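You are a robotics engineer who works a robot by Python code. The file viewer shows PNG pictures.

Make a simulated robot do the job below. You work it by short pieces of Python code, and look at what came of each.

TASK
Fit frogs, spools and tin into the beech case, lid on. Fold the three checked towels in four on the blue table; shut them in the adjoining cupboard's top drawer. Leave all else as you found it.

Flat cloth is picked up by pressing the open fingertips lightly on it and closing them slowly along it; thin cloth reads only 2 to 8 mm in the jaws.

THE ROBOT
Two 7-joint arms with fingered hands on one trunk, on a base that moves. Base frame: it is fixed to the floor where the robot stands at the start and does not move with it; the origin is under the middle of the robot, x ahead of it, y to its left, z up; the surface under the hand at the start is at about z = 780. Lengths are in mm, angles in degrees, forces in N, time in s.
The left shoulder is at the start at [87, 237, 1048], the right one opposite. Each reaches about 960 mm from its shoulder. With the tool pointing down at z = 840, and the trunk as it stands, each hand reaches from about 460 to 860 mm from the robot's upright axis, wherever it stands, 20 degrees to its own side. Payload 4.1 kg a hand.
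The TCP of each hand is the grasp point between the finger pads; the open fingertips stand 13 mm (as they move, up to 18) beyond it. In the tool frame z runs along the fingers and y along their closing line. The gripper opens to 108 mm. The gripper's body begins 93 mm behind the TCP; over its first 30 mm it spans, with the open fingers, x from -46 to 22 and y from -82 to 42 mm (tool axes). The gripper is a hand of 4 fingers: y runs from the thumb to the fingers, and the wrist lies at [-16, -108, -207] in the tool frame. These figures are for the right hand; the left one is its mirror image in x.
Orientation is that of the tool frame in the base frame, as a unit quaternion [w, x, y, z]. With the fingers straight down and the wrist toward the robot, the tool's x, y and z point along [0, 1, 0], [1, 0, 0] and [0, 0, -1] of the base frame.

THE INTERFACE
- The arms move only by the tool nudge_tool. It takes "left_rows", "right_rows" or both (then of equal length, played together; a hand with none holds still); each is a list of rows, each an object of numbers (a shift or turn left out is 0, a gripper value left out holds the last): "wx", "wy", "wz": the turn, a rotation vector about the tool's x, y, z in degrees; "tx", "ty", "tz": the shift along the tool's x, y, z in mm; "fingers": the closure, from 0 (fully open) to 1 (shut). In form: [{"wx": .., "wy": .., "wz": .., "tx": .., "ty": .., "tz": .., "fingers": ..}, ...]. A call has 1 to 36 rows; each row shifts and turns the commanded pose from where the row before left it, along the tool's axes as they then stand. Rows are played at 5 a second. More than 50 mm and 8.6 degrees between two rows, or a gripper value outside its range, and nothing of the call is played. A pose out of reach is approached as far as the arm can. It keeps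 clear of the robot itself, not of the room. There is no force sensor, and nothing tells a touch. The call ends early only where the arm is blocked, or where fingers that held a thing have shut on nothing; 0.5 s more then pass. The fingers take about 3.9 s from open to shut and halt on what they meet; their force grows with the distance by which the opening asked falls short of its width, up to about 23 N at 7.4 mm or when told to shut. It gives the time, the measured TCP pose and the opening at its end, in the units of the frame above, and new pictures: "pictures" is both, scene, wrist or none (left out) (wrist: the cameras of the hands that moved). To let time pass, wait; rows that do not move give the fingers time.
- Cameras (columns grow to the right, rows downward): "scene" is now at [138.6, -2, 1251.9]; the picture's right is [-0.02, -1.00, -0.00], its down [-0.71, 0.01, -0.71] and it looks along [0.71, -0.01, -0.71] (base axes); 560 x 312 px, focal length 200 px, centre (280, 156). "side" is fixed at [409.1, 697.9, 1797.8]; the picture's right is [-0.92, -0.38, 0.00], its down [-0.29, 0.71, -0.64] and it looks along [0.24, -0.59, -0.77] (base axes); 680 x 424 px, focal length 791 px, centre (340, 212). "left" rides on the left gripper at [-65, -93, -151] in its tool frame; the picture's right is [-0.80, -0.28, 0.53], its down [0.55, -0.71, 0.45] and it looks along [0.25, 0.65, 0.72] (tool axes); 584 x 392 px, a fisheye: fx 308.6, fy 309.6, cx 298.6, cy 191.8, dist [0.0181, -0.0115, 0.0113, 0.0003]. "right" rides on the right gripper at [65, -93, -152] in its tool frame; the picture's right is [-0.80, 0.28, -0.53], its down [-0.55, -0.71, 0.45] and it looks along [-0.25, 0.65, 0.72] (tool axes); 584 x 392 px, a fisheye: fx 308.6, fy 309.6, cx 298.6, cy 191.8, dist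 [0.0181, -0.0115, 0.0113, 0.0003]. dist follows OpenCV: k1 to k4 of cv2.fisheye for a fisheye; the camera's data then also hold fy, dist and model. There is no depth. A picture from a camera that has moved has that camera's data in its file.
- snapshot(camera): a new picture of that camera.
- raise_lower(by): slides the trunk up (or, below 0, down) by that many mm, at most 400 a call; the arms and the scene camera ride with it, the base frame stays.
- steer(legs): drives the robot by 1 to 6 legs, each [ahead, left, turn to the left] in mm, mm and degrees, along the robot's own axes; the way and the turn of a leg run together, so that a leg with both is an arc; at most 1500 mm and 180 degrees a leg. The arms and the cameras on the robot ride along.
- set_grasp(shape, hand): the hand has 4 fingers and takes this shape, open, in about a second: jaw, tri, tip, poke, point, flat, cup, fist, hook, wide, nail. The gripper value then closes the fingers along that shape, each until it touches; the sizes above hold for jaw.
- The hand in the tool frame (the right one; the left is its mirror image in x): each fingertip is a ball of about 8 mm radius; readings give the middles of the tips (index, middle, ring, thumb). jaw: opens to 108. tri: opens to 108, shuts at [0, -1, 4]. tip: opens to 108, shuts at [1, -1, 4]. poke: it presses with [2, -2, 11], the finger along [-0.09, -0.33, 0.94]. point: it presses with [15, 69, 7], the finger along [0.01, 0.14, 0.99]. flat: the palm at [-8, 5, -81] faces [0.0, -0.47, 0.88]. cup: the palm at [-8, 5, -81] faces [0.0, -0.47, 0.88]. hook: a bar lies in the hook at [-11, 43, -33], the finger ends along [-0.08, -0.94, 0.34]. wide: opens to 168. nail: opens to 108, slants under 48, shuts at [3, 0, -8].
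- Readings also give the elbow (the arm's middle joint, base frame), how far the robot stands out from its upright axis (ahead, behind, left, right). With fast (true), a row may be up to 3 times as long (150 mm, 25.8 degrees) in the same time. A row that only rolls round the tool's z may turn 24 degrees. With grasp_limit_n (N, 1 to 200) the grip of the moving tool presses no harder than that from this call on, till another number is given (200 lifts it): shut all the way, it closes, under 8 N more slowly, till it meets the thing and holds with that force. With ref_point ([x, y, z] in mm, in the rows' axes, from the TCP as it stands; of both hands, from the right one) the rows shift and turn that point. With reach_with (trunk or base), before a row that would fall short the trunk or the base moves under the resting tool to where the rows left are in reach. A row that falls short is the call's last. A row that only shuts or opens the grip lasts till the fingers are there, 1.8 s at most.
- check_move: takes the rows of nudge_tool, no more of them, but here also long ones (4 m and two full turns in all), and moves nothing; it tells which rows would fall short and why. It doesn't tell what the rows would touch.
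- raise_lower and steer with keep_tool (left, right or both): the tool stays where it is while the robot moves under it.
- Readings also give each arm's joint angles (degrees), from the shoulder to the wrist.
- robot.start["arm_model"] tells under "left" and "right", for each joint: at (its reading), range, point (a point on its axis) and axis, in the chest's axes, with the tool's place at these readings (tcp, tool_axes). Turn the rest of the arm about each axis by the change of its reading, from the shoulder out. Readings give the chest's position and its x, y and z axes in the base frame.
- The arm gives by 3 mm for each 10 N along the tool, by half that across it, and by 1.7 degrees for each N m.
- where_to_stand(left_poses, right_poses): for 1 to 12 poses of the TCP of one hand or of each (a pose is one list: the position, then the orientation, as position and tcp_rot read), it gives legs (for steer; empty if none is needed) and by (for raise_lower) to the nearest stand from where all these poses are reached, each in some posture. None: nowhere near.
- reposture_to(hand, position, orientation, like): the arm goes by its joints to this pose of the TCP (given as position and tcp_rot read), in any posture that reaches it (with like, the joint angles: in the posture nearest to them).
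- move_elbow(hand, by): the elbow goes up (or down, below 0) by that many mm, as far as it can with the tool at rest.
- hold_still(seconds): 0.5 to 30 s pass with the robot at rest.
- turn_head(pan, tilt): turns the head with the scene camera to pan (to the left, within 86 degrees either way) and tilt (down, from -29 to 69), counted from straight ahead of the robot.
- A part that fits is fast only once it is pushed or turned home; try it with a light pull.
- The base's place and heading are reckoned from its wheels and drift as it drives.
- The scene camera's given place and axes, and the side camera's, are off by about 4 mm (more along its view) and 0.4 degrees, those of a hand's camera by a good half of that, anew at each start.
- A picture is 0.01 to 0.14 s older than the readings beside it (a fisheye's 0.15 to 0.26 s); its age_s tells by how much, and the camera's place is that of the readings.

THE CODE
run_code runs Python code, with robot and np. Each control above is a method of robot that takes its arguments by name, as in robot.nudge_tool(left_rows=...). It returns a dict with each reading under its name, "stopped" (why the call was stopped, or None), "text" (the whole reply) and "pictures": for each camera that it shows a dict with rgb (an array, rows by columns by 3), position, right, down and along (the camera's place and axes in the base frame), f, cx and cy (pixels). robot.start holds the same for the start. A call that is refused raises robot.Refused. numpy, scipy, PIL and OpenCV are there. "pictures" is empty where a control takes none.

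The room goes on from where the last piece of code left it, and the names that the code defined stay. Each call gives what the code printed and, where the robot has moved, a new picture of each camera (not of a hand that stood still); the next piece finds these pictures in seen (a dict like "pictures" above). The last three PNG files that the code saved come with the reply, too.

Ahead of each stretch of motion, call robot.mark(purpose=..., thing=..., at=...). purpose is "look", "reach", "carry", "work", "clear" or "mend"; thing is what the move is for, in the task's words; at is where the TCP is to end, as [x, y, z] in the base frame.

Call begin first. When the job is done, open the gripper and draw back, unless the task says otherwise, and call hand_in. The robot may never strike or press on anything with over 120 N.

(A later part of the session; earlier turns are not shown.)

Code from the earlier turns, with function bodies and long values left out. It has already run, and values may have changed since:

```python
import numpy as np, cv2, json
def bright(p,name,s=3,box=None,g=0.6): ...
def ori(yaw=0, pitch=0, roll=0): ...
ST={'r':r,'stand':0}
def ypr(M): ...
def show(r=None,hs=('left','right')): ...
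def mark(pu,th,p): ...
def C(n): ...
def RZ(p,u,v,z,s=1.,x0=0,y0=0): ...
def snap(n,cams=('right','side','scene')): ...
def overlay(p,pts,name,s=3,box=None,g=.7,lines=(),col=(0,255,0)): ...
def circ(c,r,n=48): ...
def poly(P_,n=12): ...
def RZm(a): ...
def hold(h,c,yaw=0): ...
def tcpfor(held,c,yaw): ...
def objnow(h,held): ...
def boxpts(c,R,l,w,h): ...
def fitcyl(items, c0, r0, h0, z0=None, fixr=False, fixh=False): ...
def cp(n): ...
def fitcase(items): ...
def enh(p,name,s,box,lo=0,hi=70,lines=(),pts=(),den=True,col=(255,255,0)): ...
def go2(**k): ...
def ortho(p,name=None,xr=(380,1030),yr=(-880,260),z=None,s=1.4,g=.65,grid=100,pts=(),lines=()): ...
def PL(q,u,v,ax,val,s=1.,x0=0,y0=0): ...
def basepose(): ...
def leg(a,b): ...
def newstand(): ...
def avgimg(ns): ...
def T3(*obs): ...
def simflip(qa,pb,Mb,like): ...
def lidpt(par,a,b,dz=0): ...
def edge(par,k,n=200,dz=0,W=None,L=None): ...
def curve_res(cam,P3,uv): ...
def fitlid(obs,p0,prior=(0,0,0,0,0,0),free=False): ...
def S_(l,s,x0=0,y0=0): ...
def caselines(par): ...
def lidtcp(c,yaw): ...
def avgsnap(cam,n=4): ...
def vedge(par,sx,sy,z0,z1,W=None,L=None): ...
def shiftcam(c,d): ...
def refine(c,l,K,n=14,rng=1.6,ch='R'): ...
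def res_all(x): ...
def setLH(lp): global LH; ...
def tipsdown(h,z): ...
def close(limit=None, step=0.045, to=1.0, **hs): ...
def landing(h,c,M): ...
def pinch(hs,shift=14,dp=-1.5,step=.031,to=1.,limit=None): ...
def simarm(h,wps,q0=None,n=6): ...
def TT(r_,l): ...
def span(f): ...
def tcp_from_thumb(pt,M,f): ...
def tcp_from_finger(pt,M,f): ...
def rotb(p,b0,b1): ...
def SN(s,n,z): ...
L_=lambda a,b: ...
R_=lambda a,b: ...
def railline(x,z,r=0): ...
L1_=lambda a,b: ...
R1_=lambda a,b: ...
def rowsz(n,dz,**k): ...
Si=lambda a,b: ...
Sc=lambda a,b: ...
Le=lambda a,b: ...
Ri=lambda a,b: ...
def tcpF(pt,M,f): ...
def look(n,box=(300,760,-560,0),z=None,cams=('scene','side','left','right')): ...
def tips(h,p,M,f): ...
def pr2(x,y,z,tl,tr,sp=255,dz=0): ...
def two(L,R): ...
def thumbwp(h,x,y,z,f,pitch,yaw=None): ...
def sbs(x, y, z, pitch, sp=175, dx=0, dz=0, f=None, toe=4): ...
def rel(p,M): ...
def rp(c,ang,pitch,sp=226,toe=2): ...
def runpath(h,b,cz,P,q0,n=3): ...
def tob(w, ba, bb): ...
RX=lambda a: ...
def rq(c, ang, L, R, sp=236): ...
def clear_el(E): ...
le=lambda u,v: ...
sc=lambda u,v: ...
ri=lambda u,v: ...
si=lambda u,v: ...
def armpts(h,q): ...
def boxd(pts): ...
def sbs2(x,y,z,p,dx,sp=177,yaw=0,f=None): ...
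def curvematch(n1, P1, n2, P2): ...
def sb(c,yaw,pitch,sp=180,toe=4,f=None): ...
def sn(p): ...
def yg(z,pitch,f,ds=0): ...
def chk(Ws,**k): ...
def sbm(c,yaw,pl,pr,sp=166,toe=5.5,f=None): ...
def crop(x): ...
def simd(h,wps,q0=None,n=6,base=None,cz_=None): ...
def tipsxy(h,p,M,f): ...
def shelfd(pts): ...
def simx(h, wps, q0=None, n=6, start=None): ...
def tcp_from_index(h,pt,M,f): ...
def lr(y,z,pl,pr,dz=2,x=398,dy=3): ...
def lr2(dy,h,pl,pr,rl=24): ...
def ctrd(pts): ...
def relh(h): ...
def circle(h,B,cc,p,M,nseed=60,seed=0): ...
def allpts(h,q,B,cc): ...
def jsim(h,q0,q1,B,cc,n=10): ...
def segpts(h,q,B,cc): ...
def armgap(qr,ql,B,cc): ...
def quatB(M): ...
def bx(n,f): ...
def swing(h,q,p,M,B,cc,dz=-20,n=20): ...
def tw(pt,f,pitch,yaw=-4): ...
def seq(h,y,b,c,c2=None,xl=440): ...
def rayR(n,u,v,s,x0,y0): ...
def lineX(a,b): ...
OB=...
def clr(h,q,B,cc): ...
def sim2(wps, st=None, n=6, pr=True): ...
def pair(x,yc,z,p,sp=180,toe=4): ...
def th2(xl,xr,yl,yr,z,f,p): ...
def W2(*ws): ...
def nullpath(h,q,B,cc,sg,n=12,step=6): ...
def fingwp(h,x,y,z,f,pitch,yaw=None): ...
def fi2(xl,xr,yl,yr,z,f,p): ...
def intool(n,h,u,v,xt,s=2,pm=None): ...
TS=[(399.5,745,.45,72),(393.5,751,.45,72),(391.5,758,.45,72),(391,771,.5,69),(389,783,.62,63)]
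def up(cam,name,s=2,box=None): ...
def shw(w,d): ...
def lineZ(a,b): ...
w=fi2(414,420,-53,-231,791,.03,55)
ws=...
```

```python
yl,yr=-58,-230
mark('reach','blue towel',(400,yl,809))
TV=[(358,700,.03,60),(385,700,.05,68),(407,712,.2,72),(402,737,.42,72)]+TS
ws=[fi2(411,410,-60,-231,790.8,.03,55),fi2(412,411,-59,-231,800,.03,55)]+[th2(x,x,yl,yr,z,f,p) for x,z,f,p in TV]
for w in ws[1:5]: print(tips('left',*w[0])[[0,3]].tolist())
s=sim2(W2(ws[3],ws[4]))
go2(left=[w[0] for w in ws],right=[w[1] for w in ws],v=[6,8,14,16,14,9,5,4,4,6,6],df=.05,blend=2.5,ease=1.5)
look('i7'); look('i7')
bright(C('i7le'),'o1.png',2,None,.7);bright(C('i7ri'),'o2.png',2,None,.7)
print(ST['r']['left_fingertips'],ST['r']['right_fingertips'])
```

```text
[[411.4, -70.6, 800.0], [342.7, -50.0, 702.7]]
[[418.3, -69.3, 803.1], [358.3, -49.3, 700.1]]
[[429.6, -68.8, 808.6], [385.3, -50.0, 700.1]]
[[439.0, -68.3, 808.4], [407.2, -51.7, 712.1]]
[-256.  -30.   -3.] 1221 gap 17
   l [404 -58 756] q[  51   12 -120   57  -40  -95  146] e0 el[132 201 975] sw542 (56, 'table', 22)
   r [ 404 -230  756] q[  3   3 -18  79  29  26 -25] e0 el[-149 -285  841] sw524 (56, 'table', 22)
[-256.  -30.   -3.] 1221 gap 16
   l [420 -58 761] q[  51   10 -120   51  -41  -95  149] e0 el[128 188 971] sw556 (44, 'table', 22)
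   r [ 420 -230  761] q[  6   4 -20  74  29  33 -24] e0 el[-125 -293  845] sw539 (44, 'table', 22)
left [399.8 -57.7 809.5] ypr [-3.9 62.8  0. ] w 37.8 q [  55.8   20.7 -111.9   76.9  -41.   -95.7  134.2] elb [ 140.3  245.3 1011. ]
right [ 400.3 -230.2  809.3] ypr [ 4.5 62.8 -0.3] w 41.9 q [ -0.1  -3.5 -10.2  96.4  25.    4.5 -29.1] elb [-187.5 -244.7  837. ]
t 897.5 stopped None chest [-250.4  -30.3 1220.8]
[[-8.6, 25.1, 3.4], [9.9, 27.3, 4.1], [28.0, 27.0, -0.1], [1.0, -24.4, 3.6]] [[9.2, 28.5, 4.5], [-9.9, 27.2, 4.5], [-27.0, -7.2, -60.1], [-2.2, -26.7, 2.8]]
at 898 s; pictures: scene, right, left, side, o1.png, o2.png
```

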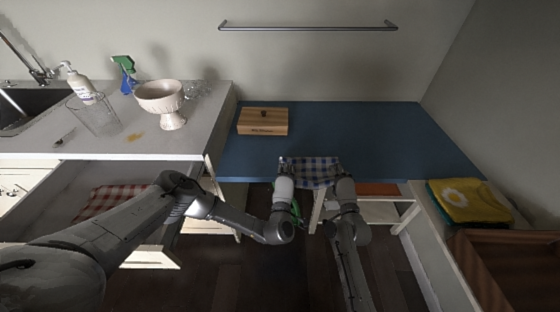

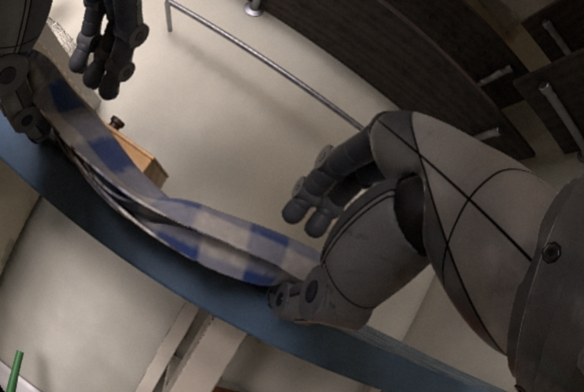

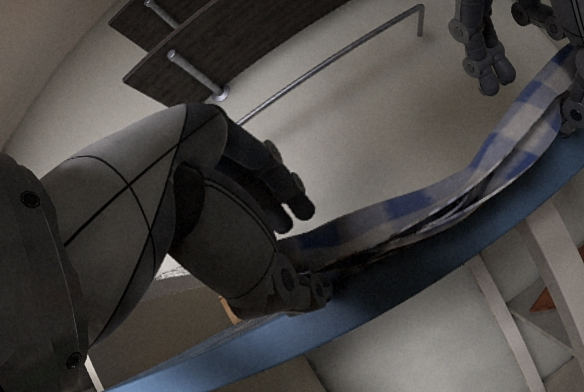

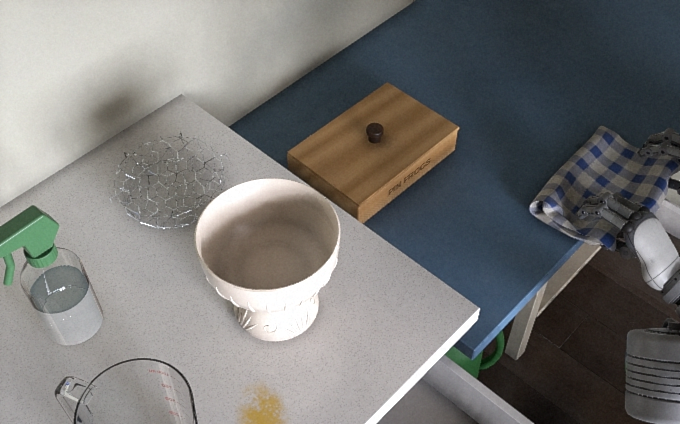

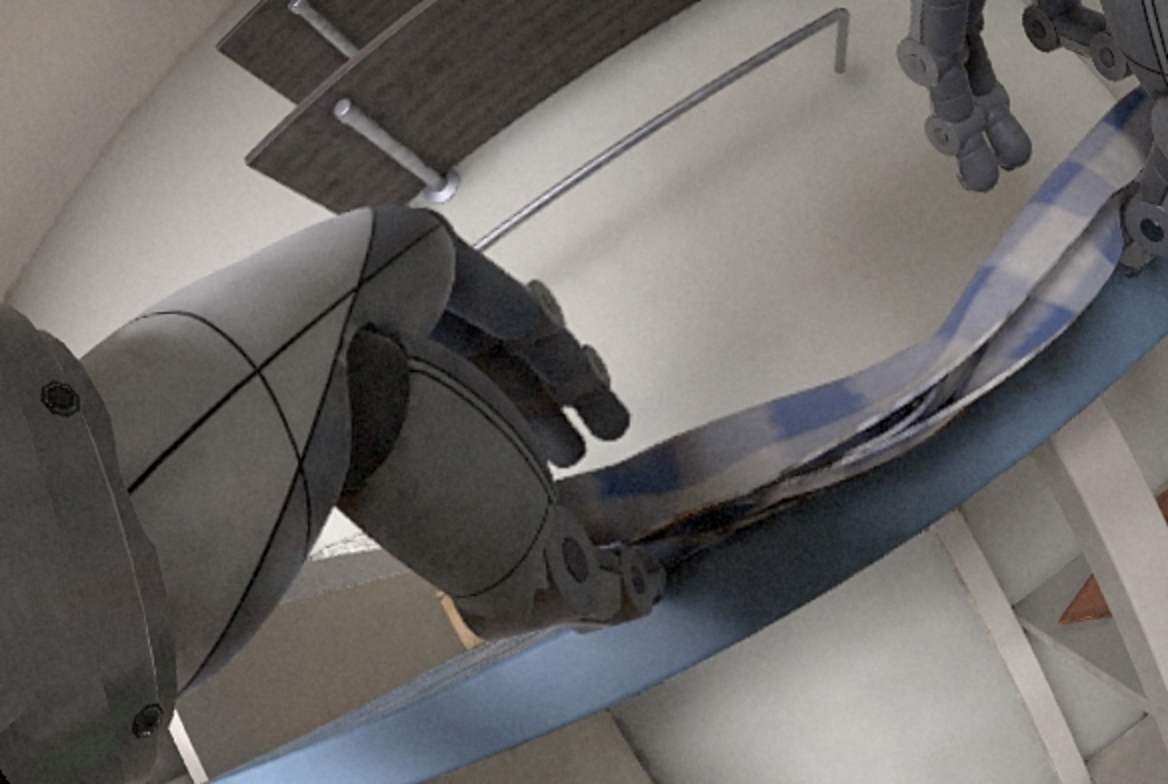

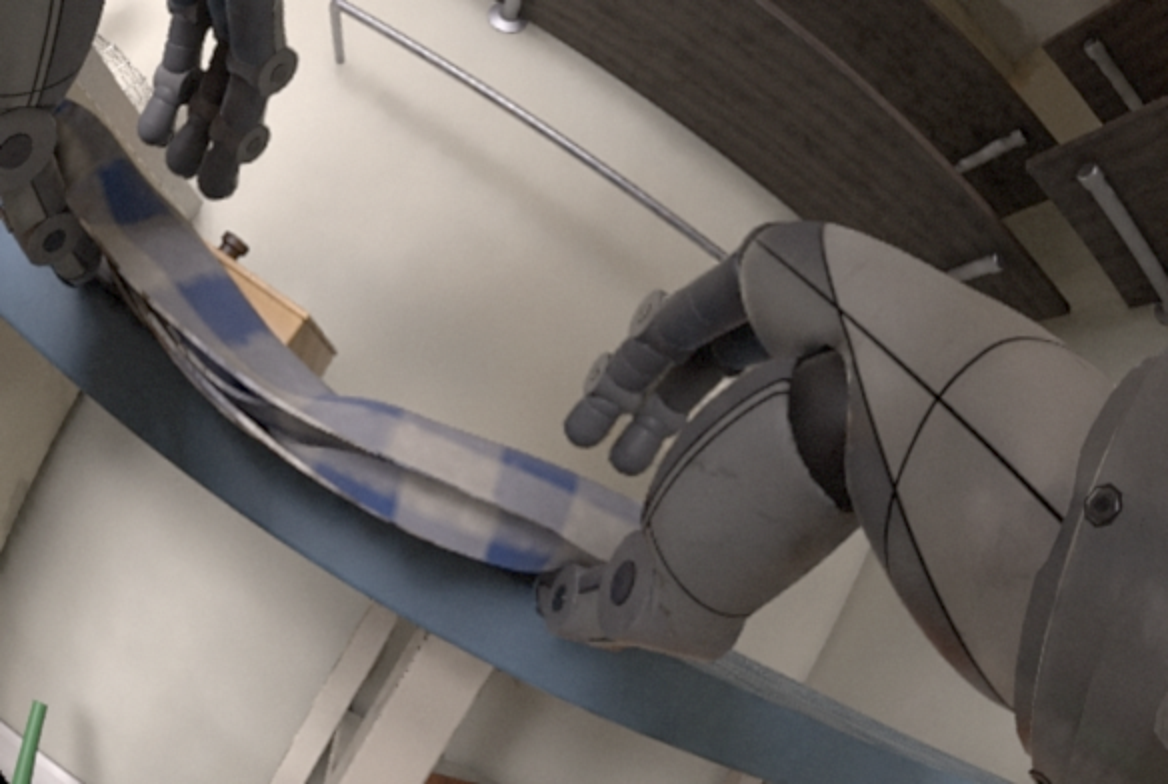

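```python
look('j0')
show()
bright(C('j0le'),'j0le_b.png',2,None,1.0) if False else None
```

```text
left [399.8 -57.7 809.5] ypr [-3.9 62.8  0. ] w 37.8 q [  55.8   20.7 -111.9   76.9  -41.   -95.7  134.2] elb [ 140.3  245.3 1011. ]
right [ 400.3 -230.2  809.3] ypr [ 4.5 62.8 -0.3] w 41.9 q [ -0.1  -3.5 -10.2  96.4  25.    4.5 -29.1] elb [-187.5 -244.7  837. ]
t 897.5 stopped None chest [-250.4  -30.3 1220.8]
at 898 s; pictures: none, as the robot has not moved
```

```python
bright(C('j0le'),'a.png',2,None,0.8);bright(C('j0ri'),'b.png',2,None,0.8);bright(C('j0sc'),'c.png',2,None,0.8)
```

```text
at 898 s; pictures: a.png, b.png, c.png
```

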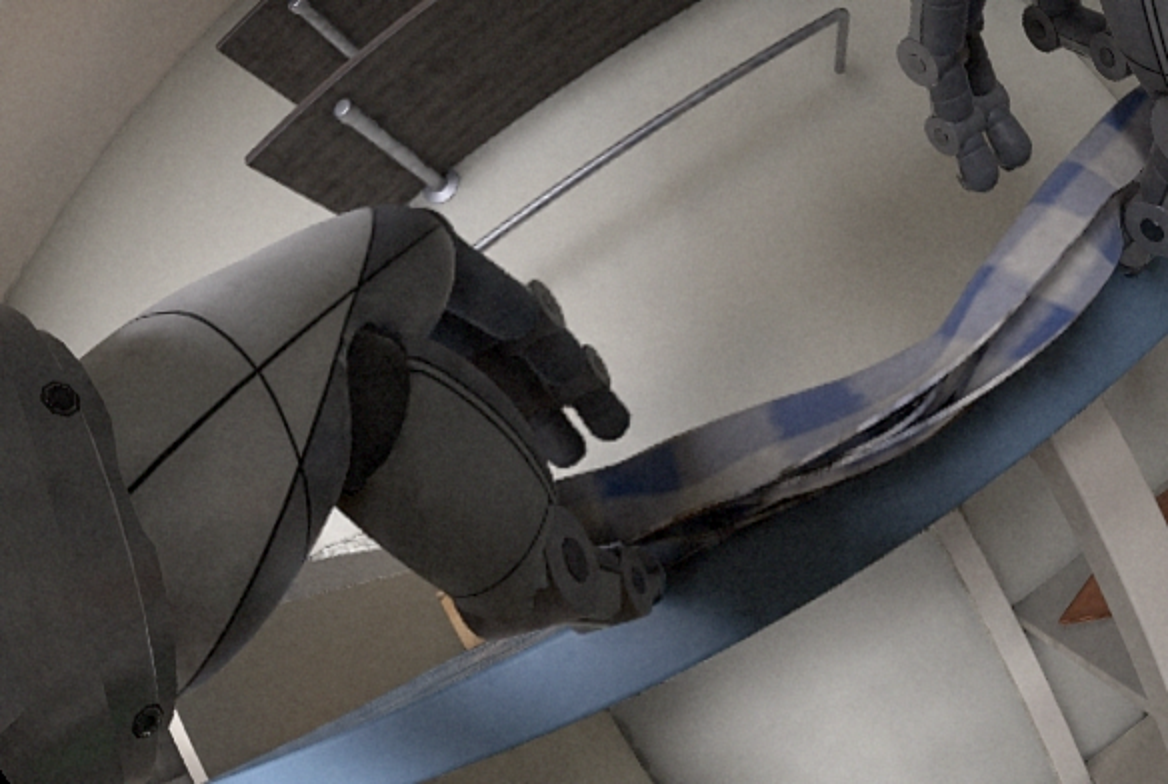

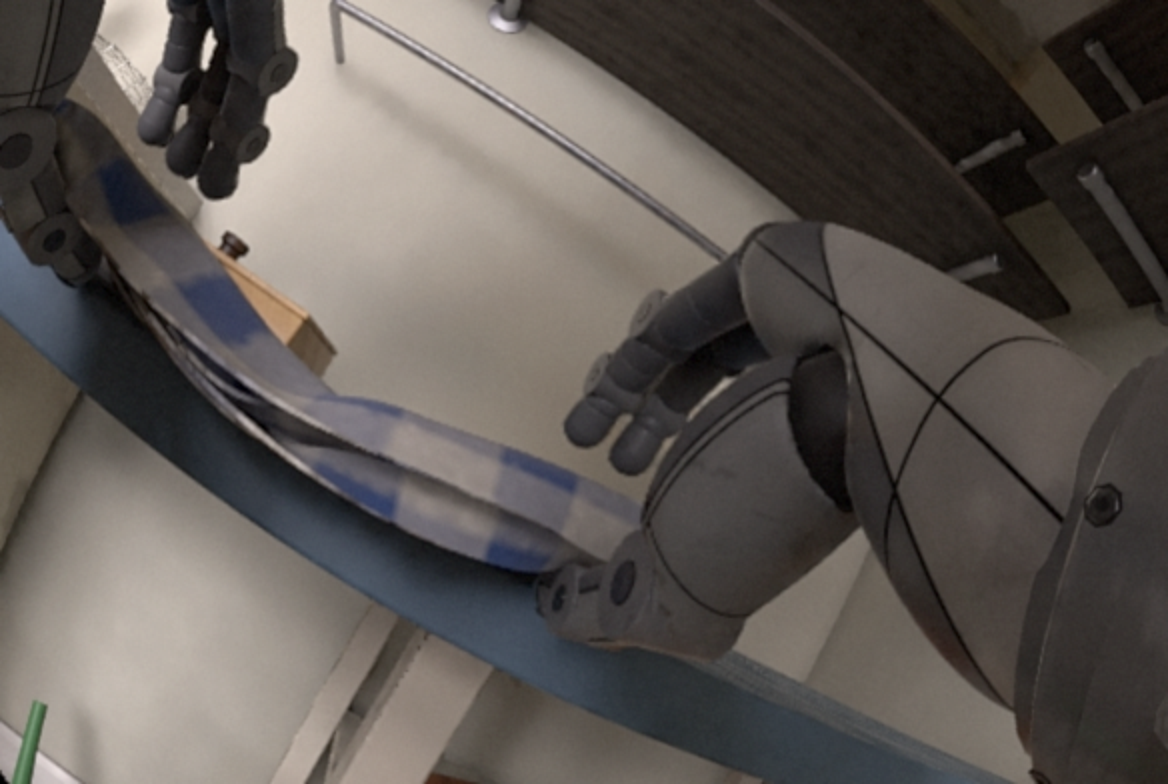

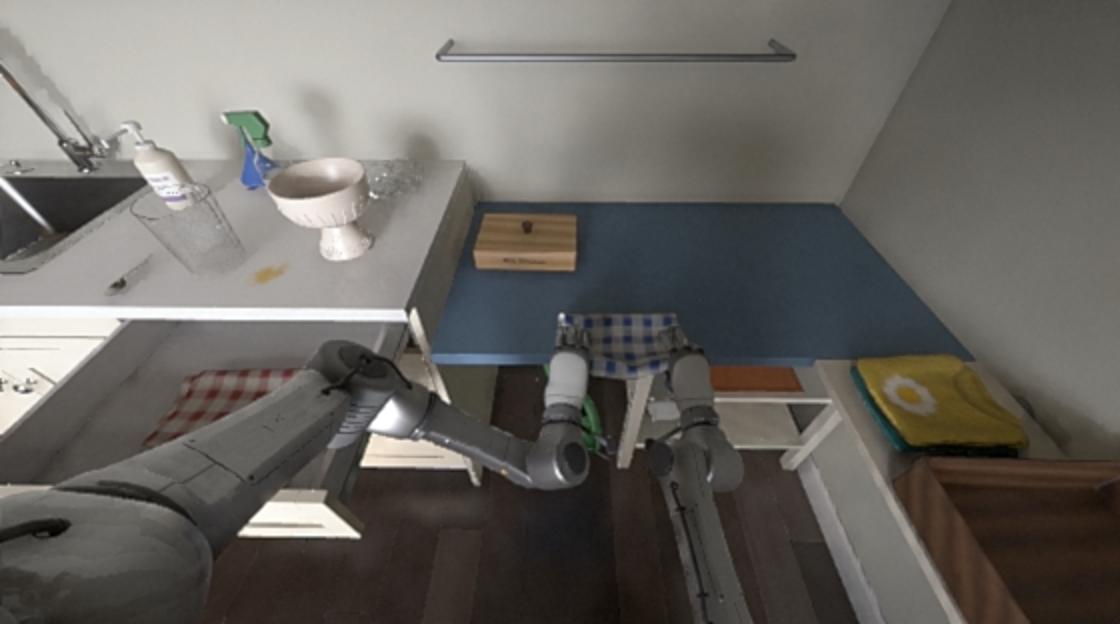

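```python
bright(C('j0le'),'a.png',4,(250,130,584,330),0.55);bright(C('j0ri'),'b.png',4,(0,40,350,330),0.55);bright(C('j0si'),'c.png',2,None,0.7)
```

```text
at 898 s; pictures: a.png, b.png, c.png
```

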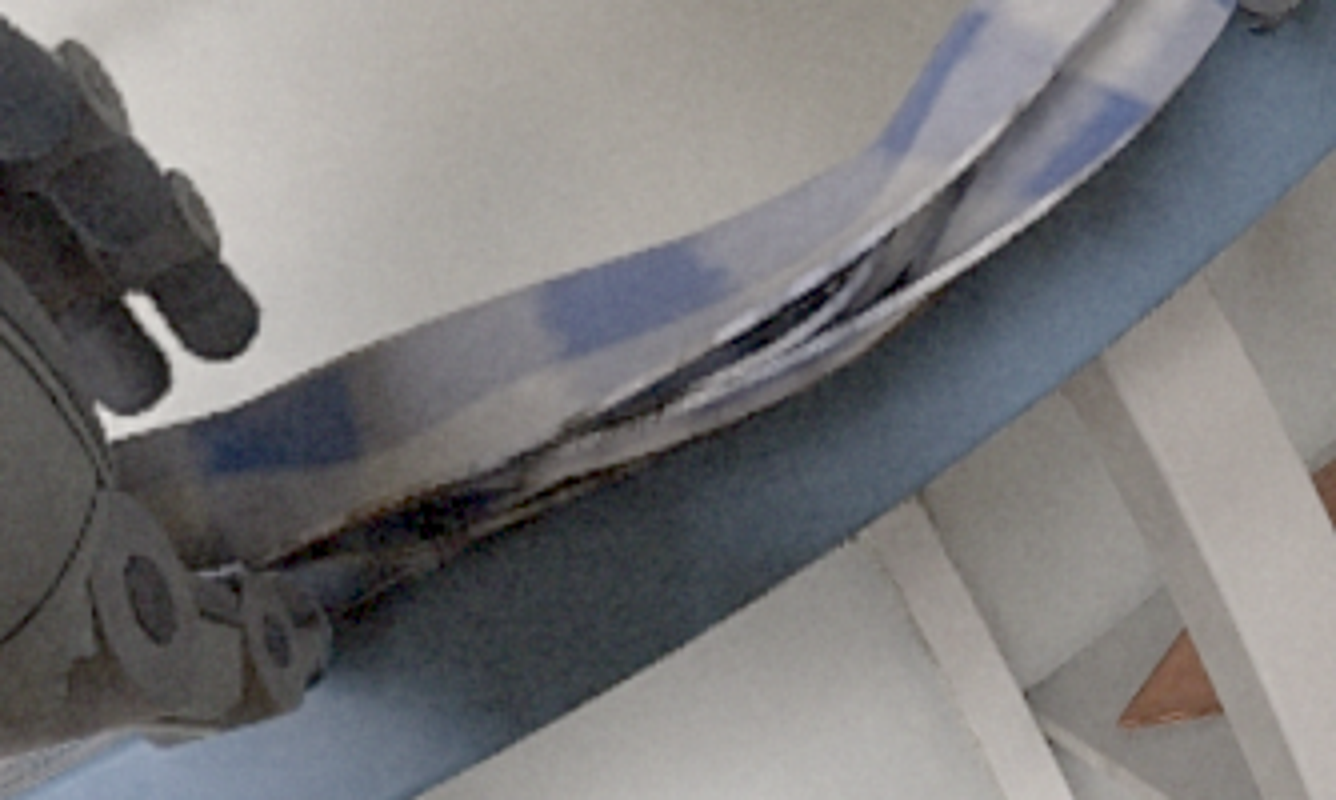

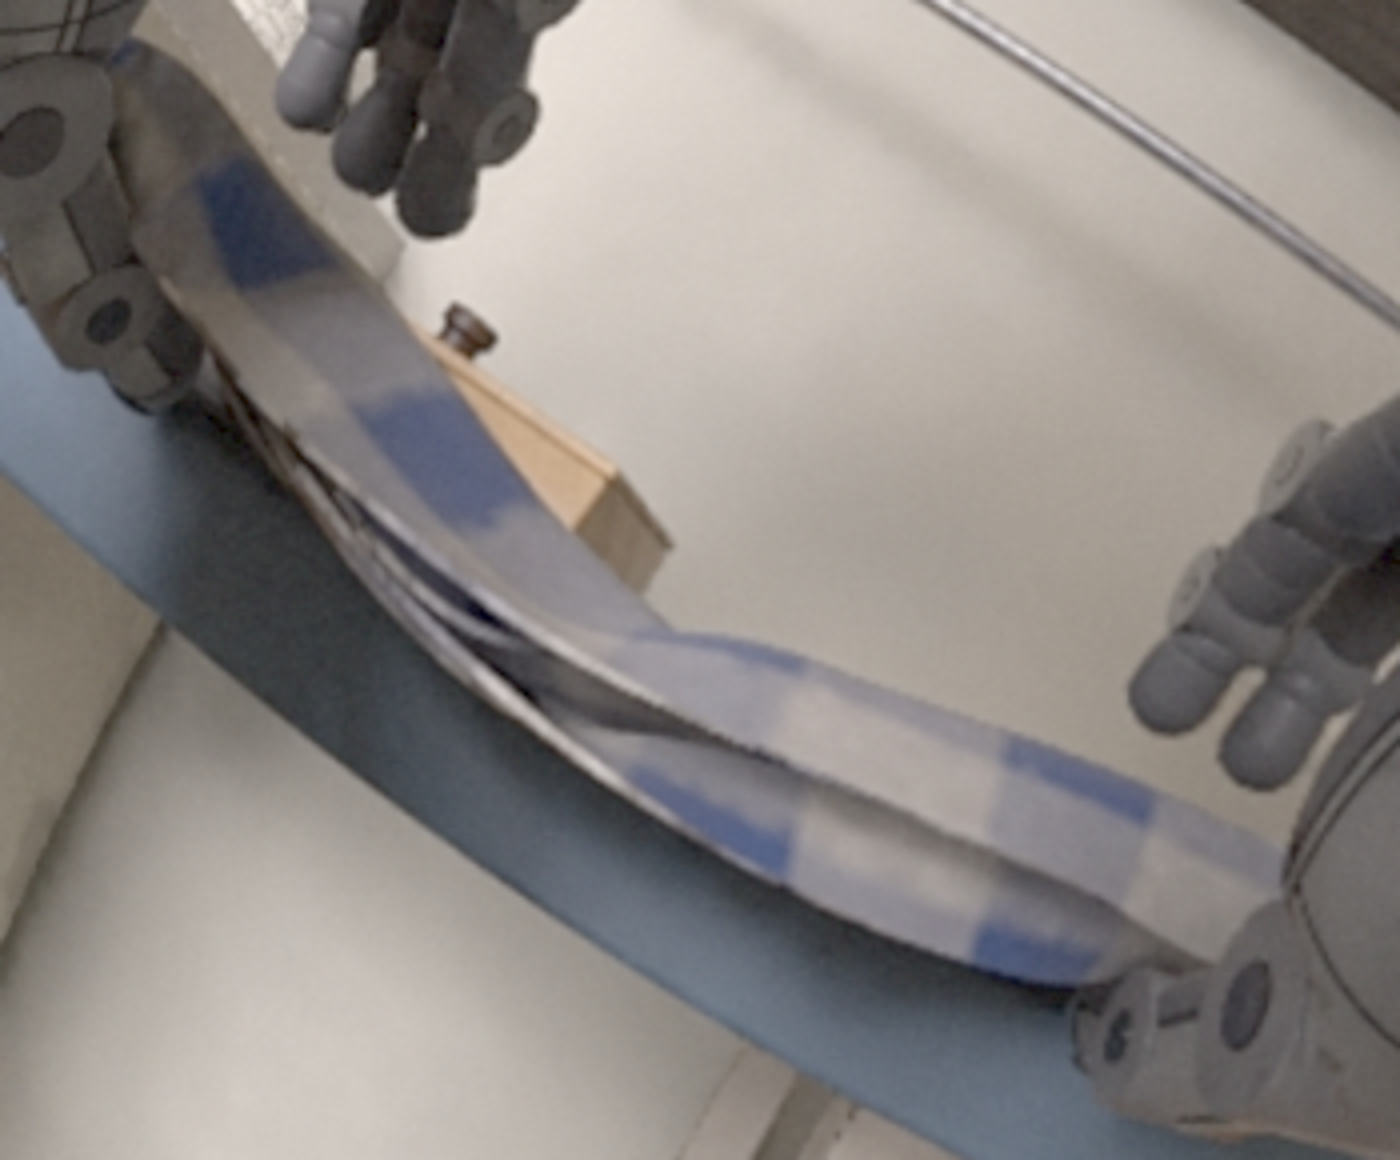

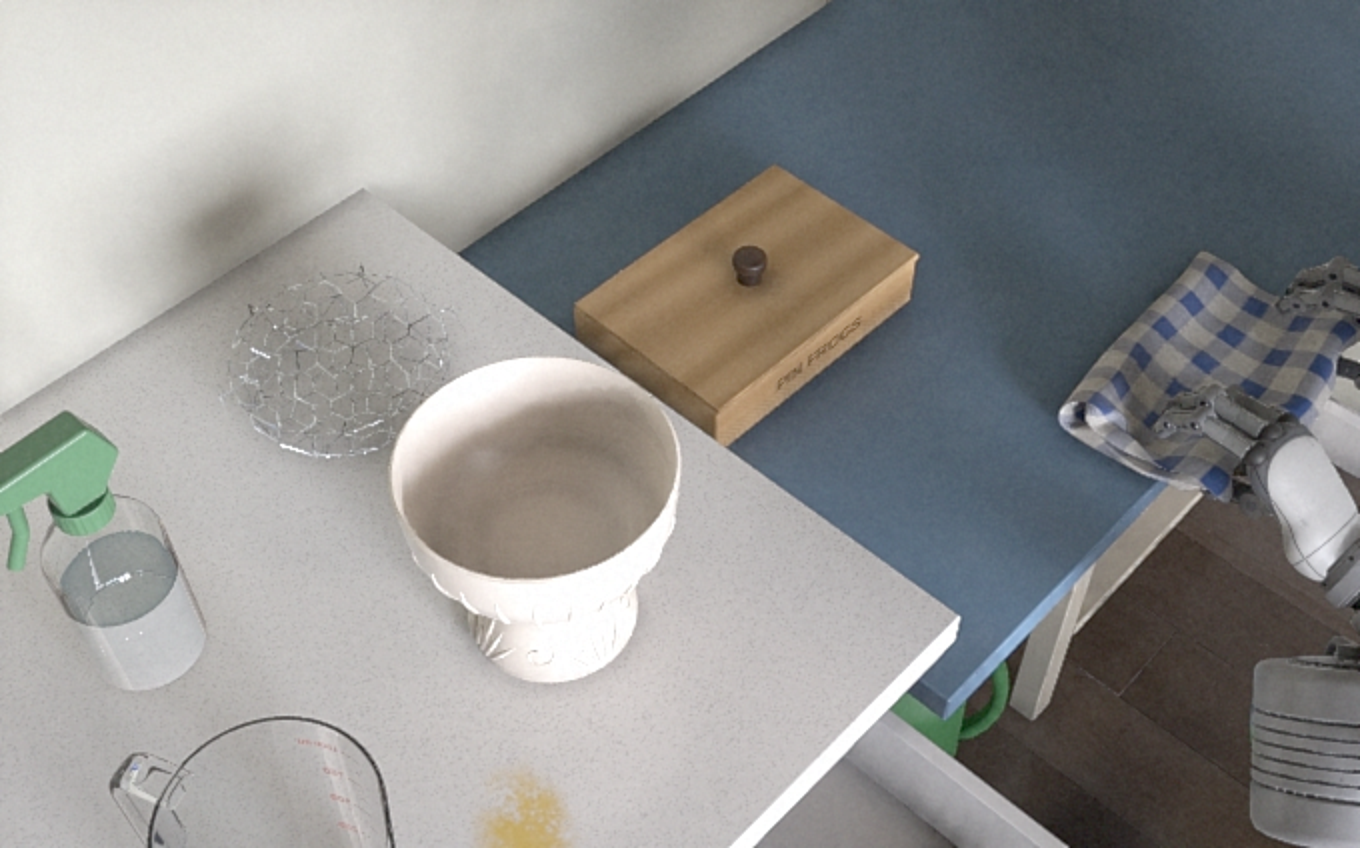

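```python
mark('reach','blue checked towel',(405,yl,805))
go2(left=[((401,yl,811),ori(-4,61,0),.8),((405,yl,805),ori(-4,59,0),1)],right=[((402,yr,811),ori(4,61,0),.8),((408,yr,805),ori(4,59,0),1)],v=5,df=.05,ease=0,blend=2,limit=200)
r=robot.hold_still(seconds=.6);ST['r']=r;show()
mark('carry','blue checked towel',(408,yl,852))
go2(left=[((408,yl,852),ori(-4,52,0))],right=[((408,yr,852),ori(4,52,0))],v=14)
look('j1')
bright(C('j1le'),'a.png',2,None,0.65);bright(C('j1ri'),'b.png',2,None,0.65);bright(C('j1si'),'c.png',4,(440,60,680,330),0.7)
```

```text
left [405.  -57.6 805.2] ypr [-3.6 59.3 -0.4] w 5.8 q [  56.2   21.6 -110.7   78.5  -38.7  -92.9  133.4] elb [ 143.   249.5 1015. ]
right [ 407.7 -230.   805.3] ypr [ 3.8 59.2  0.5] w 0.0 q [  1.   -6.3  -7.2  96.9  23.4  -1.4 -29.4] elb [-178.5 -228.6  839. ]
t 899.8 stopped None chest [-250.4  -30.3 1220.8]
left [405.  -57.6 805.3] ypr [-3.6 59.3 -0.4] w 2.9 q [  56.2   21.6 -110.7   78.5  -38.7  -92.9  133.4] elb [ 143.   249.5 1015. ]
right [ 407.7 -230.   805.3] ypr [ 3.7 59.1  0.4] w 0.0 q [  1.   -6.3  -7.2  96.9  23.4  -1.4 -29.4] elb [-178.5 -228.6  839. ]
t 900.4 stopped None chest [-250.5  -30.2 1220.8]
left [407.5 -58.2 852.4] ypr [-3.8 51.9 -0.1] w 2.2 q [  60.7   26.9 -106.6   91.9  -31.2  -91.1  125.4] elb [ 160.9  273.2 1053. ]
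right [ 408.2 -229.4  851.6] ypr [ 3.8 52.1  0.1] w 0.0 q [  3.   -1.3 -12.2  97.7 -29.8 -12.   28.6] elb [-167.4 -258.6  838. ]
t 903.1 stopped None chest [-250.3  -30.2 1220.9]
at 903 s; pictures: scene, right, left, side, a.png, b.png, c.png
```

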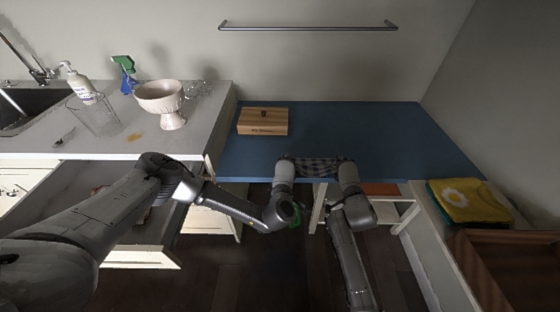

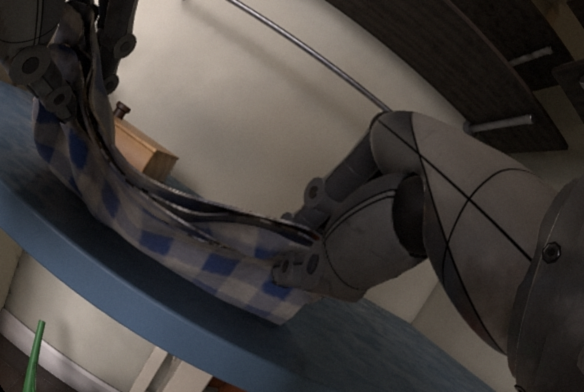

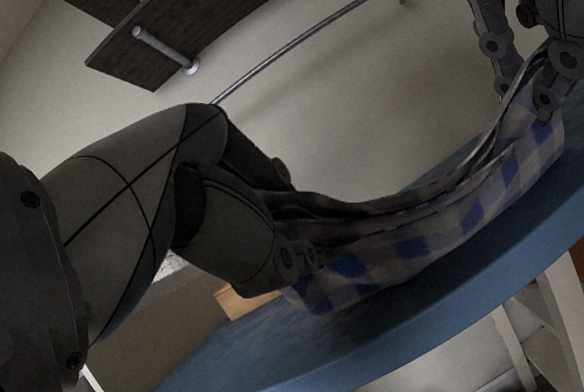

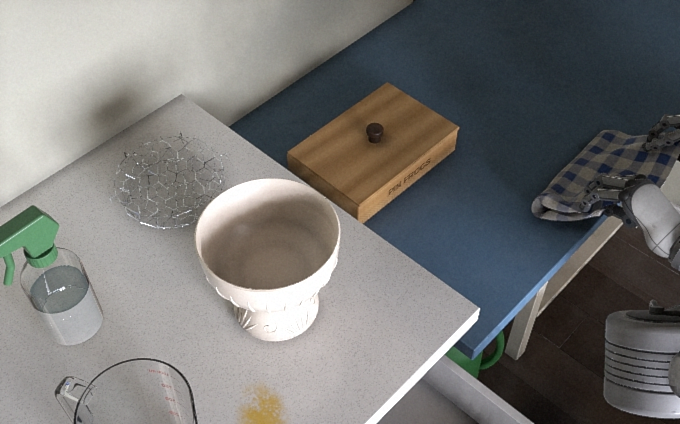

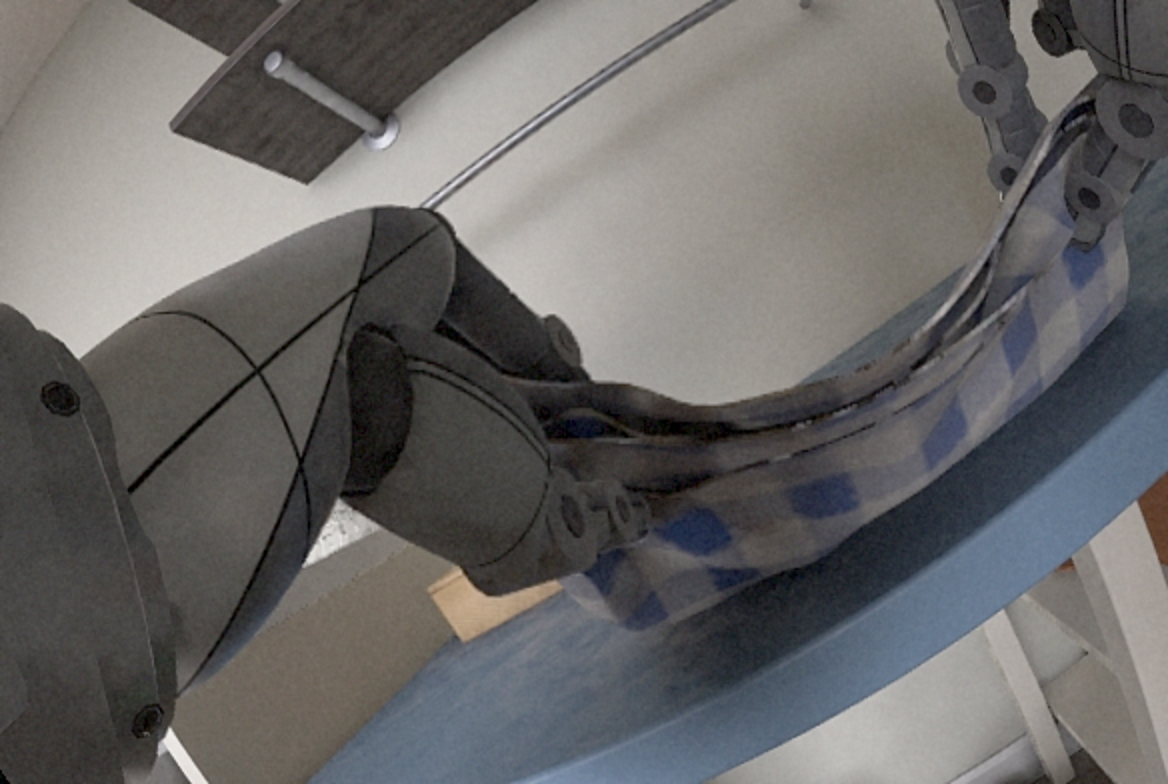

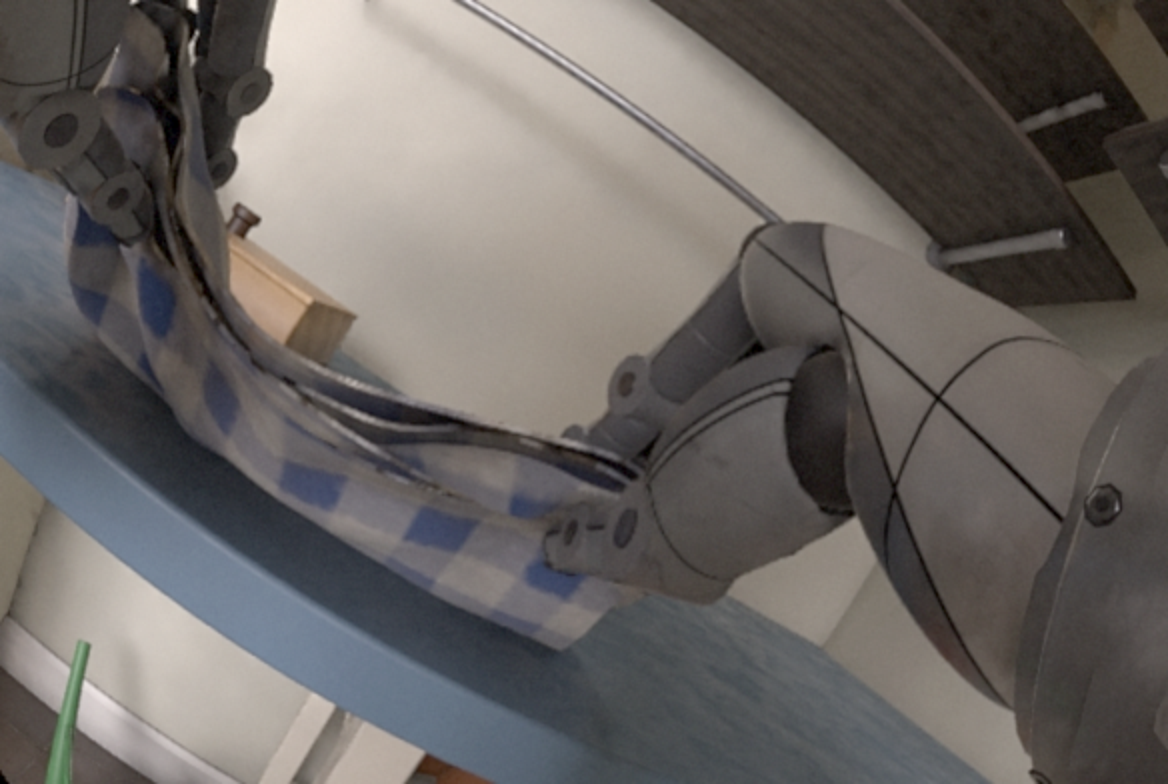

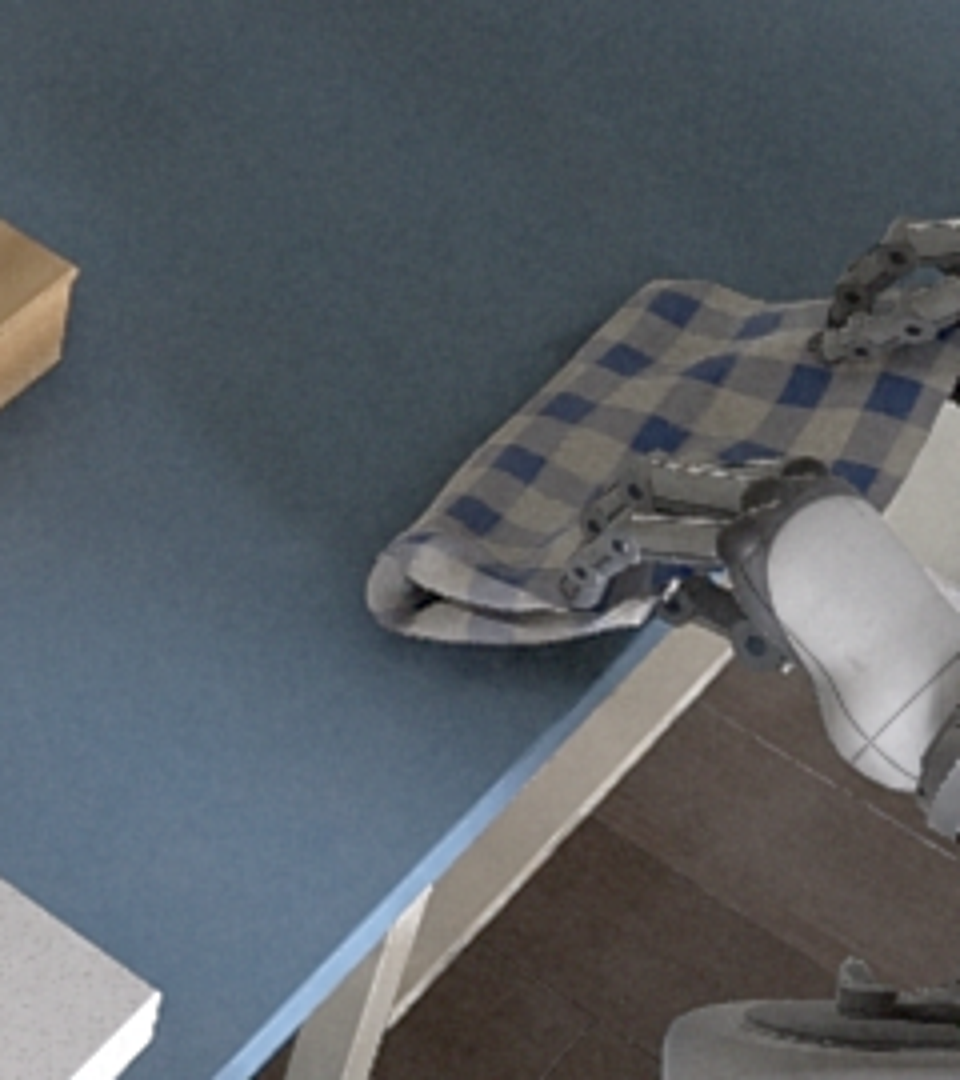

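```python
print(OB); print(basepose())
ym=(yl+yr)/2
W=pair(345,ym,1022,28,172)
A=((np.array([408,yl,1010.]),ori(-4,52,0)),(np.array([408,yr,1010.]),ori(4,52,0)))
sim2([(None,1379,A[0],A[1]),(None,None,W[0],W[1])])
```

```text
{'front': [68, 88, 286, 880, 735, 880], 'knob': [35, 66, 560, 595, 790, 826], 'sideR': [85, 440, 316, 328, 755, 850], 'sideL': [85, 440, 833, 844, 755, 850], 'ctr': [393, 1020, 266, 2000, 883, 911], 'table': [401, 1015, -877, 240, 755, 783], 'box': [-107, 170, -895, -560, 700, 875], 'case': [672, 848, -62, 185, 783, 863], 'shirts': [170, 400, -895, -560, 700, 830]}
[-255.3  -29.9   -3.2]
[-255.  -30.   -3.] 1379 gap 17
   l [ 408  -58 1010] q[  60   26 -107   91  -31  -90  126] e0 el[ 178  271 1208] sw451 (127, 'table', 21)
   r [ 408 -230 1010] q[  2  -1 -12  97 -30 -12  29] e0 el[-151 -261  998] sw429 (126, 'table', 21)
[-255.  -30.   -3.] 1379 gap 14
   l [ 345  -58 1022] q[  62   31 -100  112   -8  -91  114] e0 el[ 186  297 1237] sw389 (235, 'front', 8)
   r [ 345 -230 1022] q[  5  12 -24 118 -12 -57  26] e0 el[-137 -341 1006] sw362 (197, 'box', 4)
at 903 s; pictures: none, as the robot has not moved
```

```python
mark('carry','blue checked towel',(345,yl,1022))
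r=robot.raise_lower(by=158);ST['r']=r;show()
go2(left=[W[0]],right=[W[1]],v=20,w=6)
look('j2')
bright(C('j2le'),'a.png',2,None,0.65);bright(C('j2ri'),'b.png',2,None,0.65);bright(C('j2sc'),'c.png',4,(200,80,420,260),0.7)
```

```text
left [ 408.2  -58.3 1008.9] ypr [-3.8 51.9 -0.1] w 2.2 q [  60.5   26.8 -106.9   92.1  -31.3  -91.5  125.5] elb [ 160.9  273.2 1211. ]
right [ 408.7 -229.2 1009.2] ypr [ 3.8 52.1  0.1] w 0.0 q [  2.6  -0.8 -12.6  97.7 -32.1 -11.7  31.2] elb [-170.4 -261.8  996. ]
t 905.8 stopped None chest [-246.7  -30.5 1379.3]
left [ 344.9  -57.9 1023.3] ypr [-4.2 27.9  0.6] w 0.0 q [ 63.1  31.9 -99.8 113.7  -7.6 -92.6 113.3] elb [ 168.9  297.5 1240. ]
right [ 344.4 -230.6 1022.5] ypr [ 4.1 27.8 -0.4] w 0.0 q [  6.7  16.8 -27.4 119.3 -13.4 -58.1  32.3] elb [-149.3 -370.3 1012. ]
t 908.0 stopped None chest [-247.1  -30.7 1378.6]
at 908 s; pictures: scene, right, left, side, a.png, b.png, c.png
```

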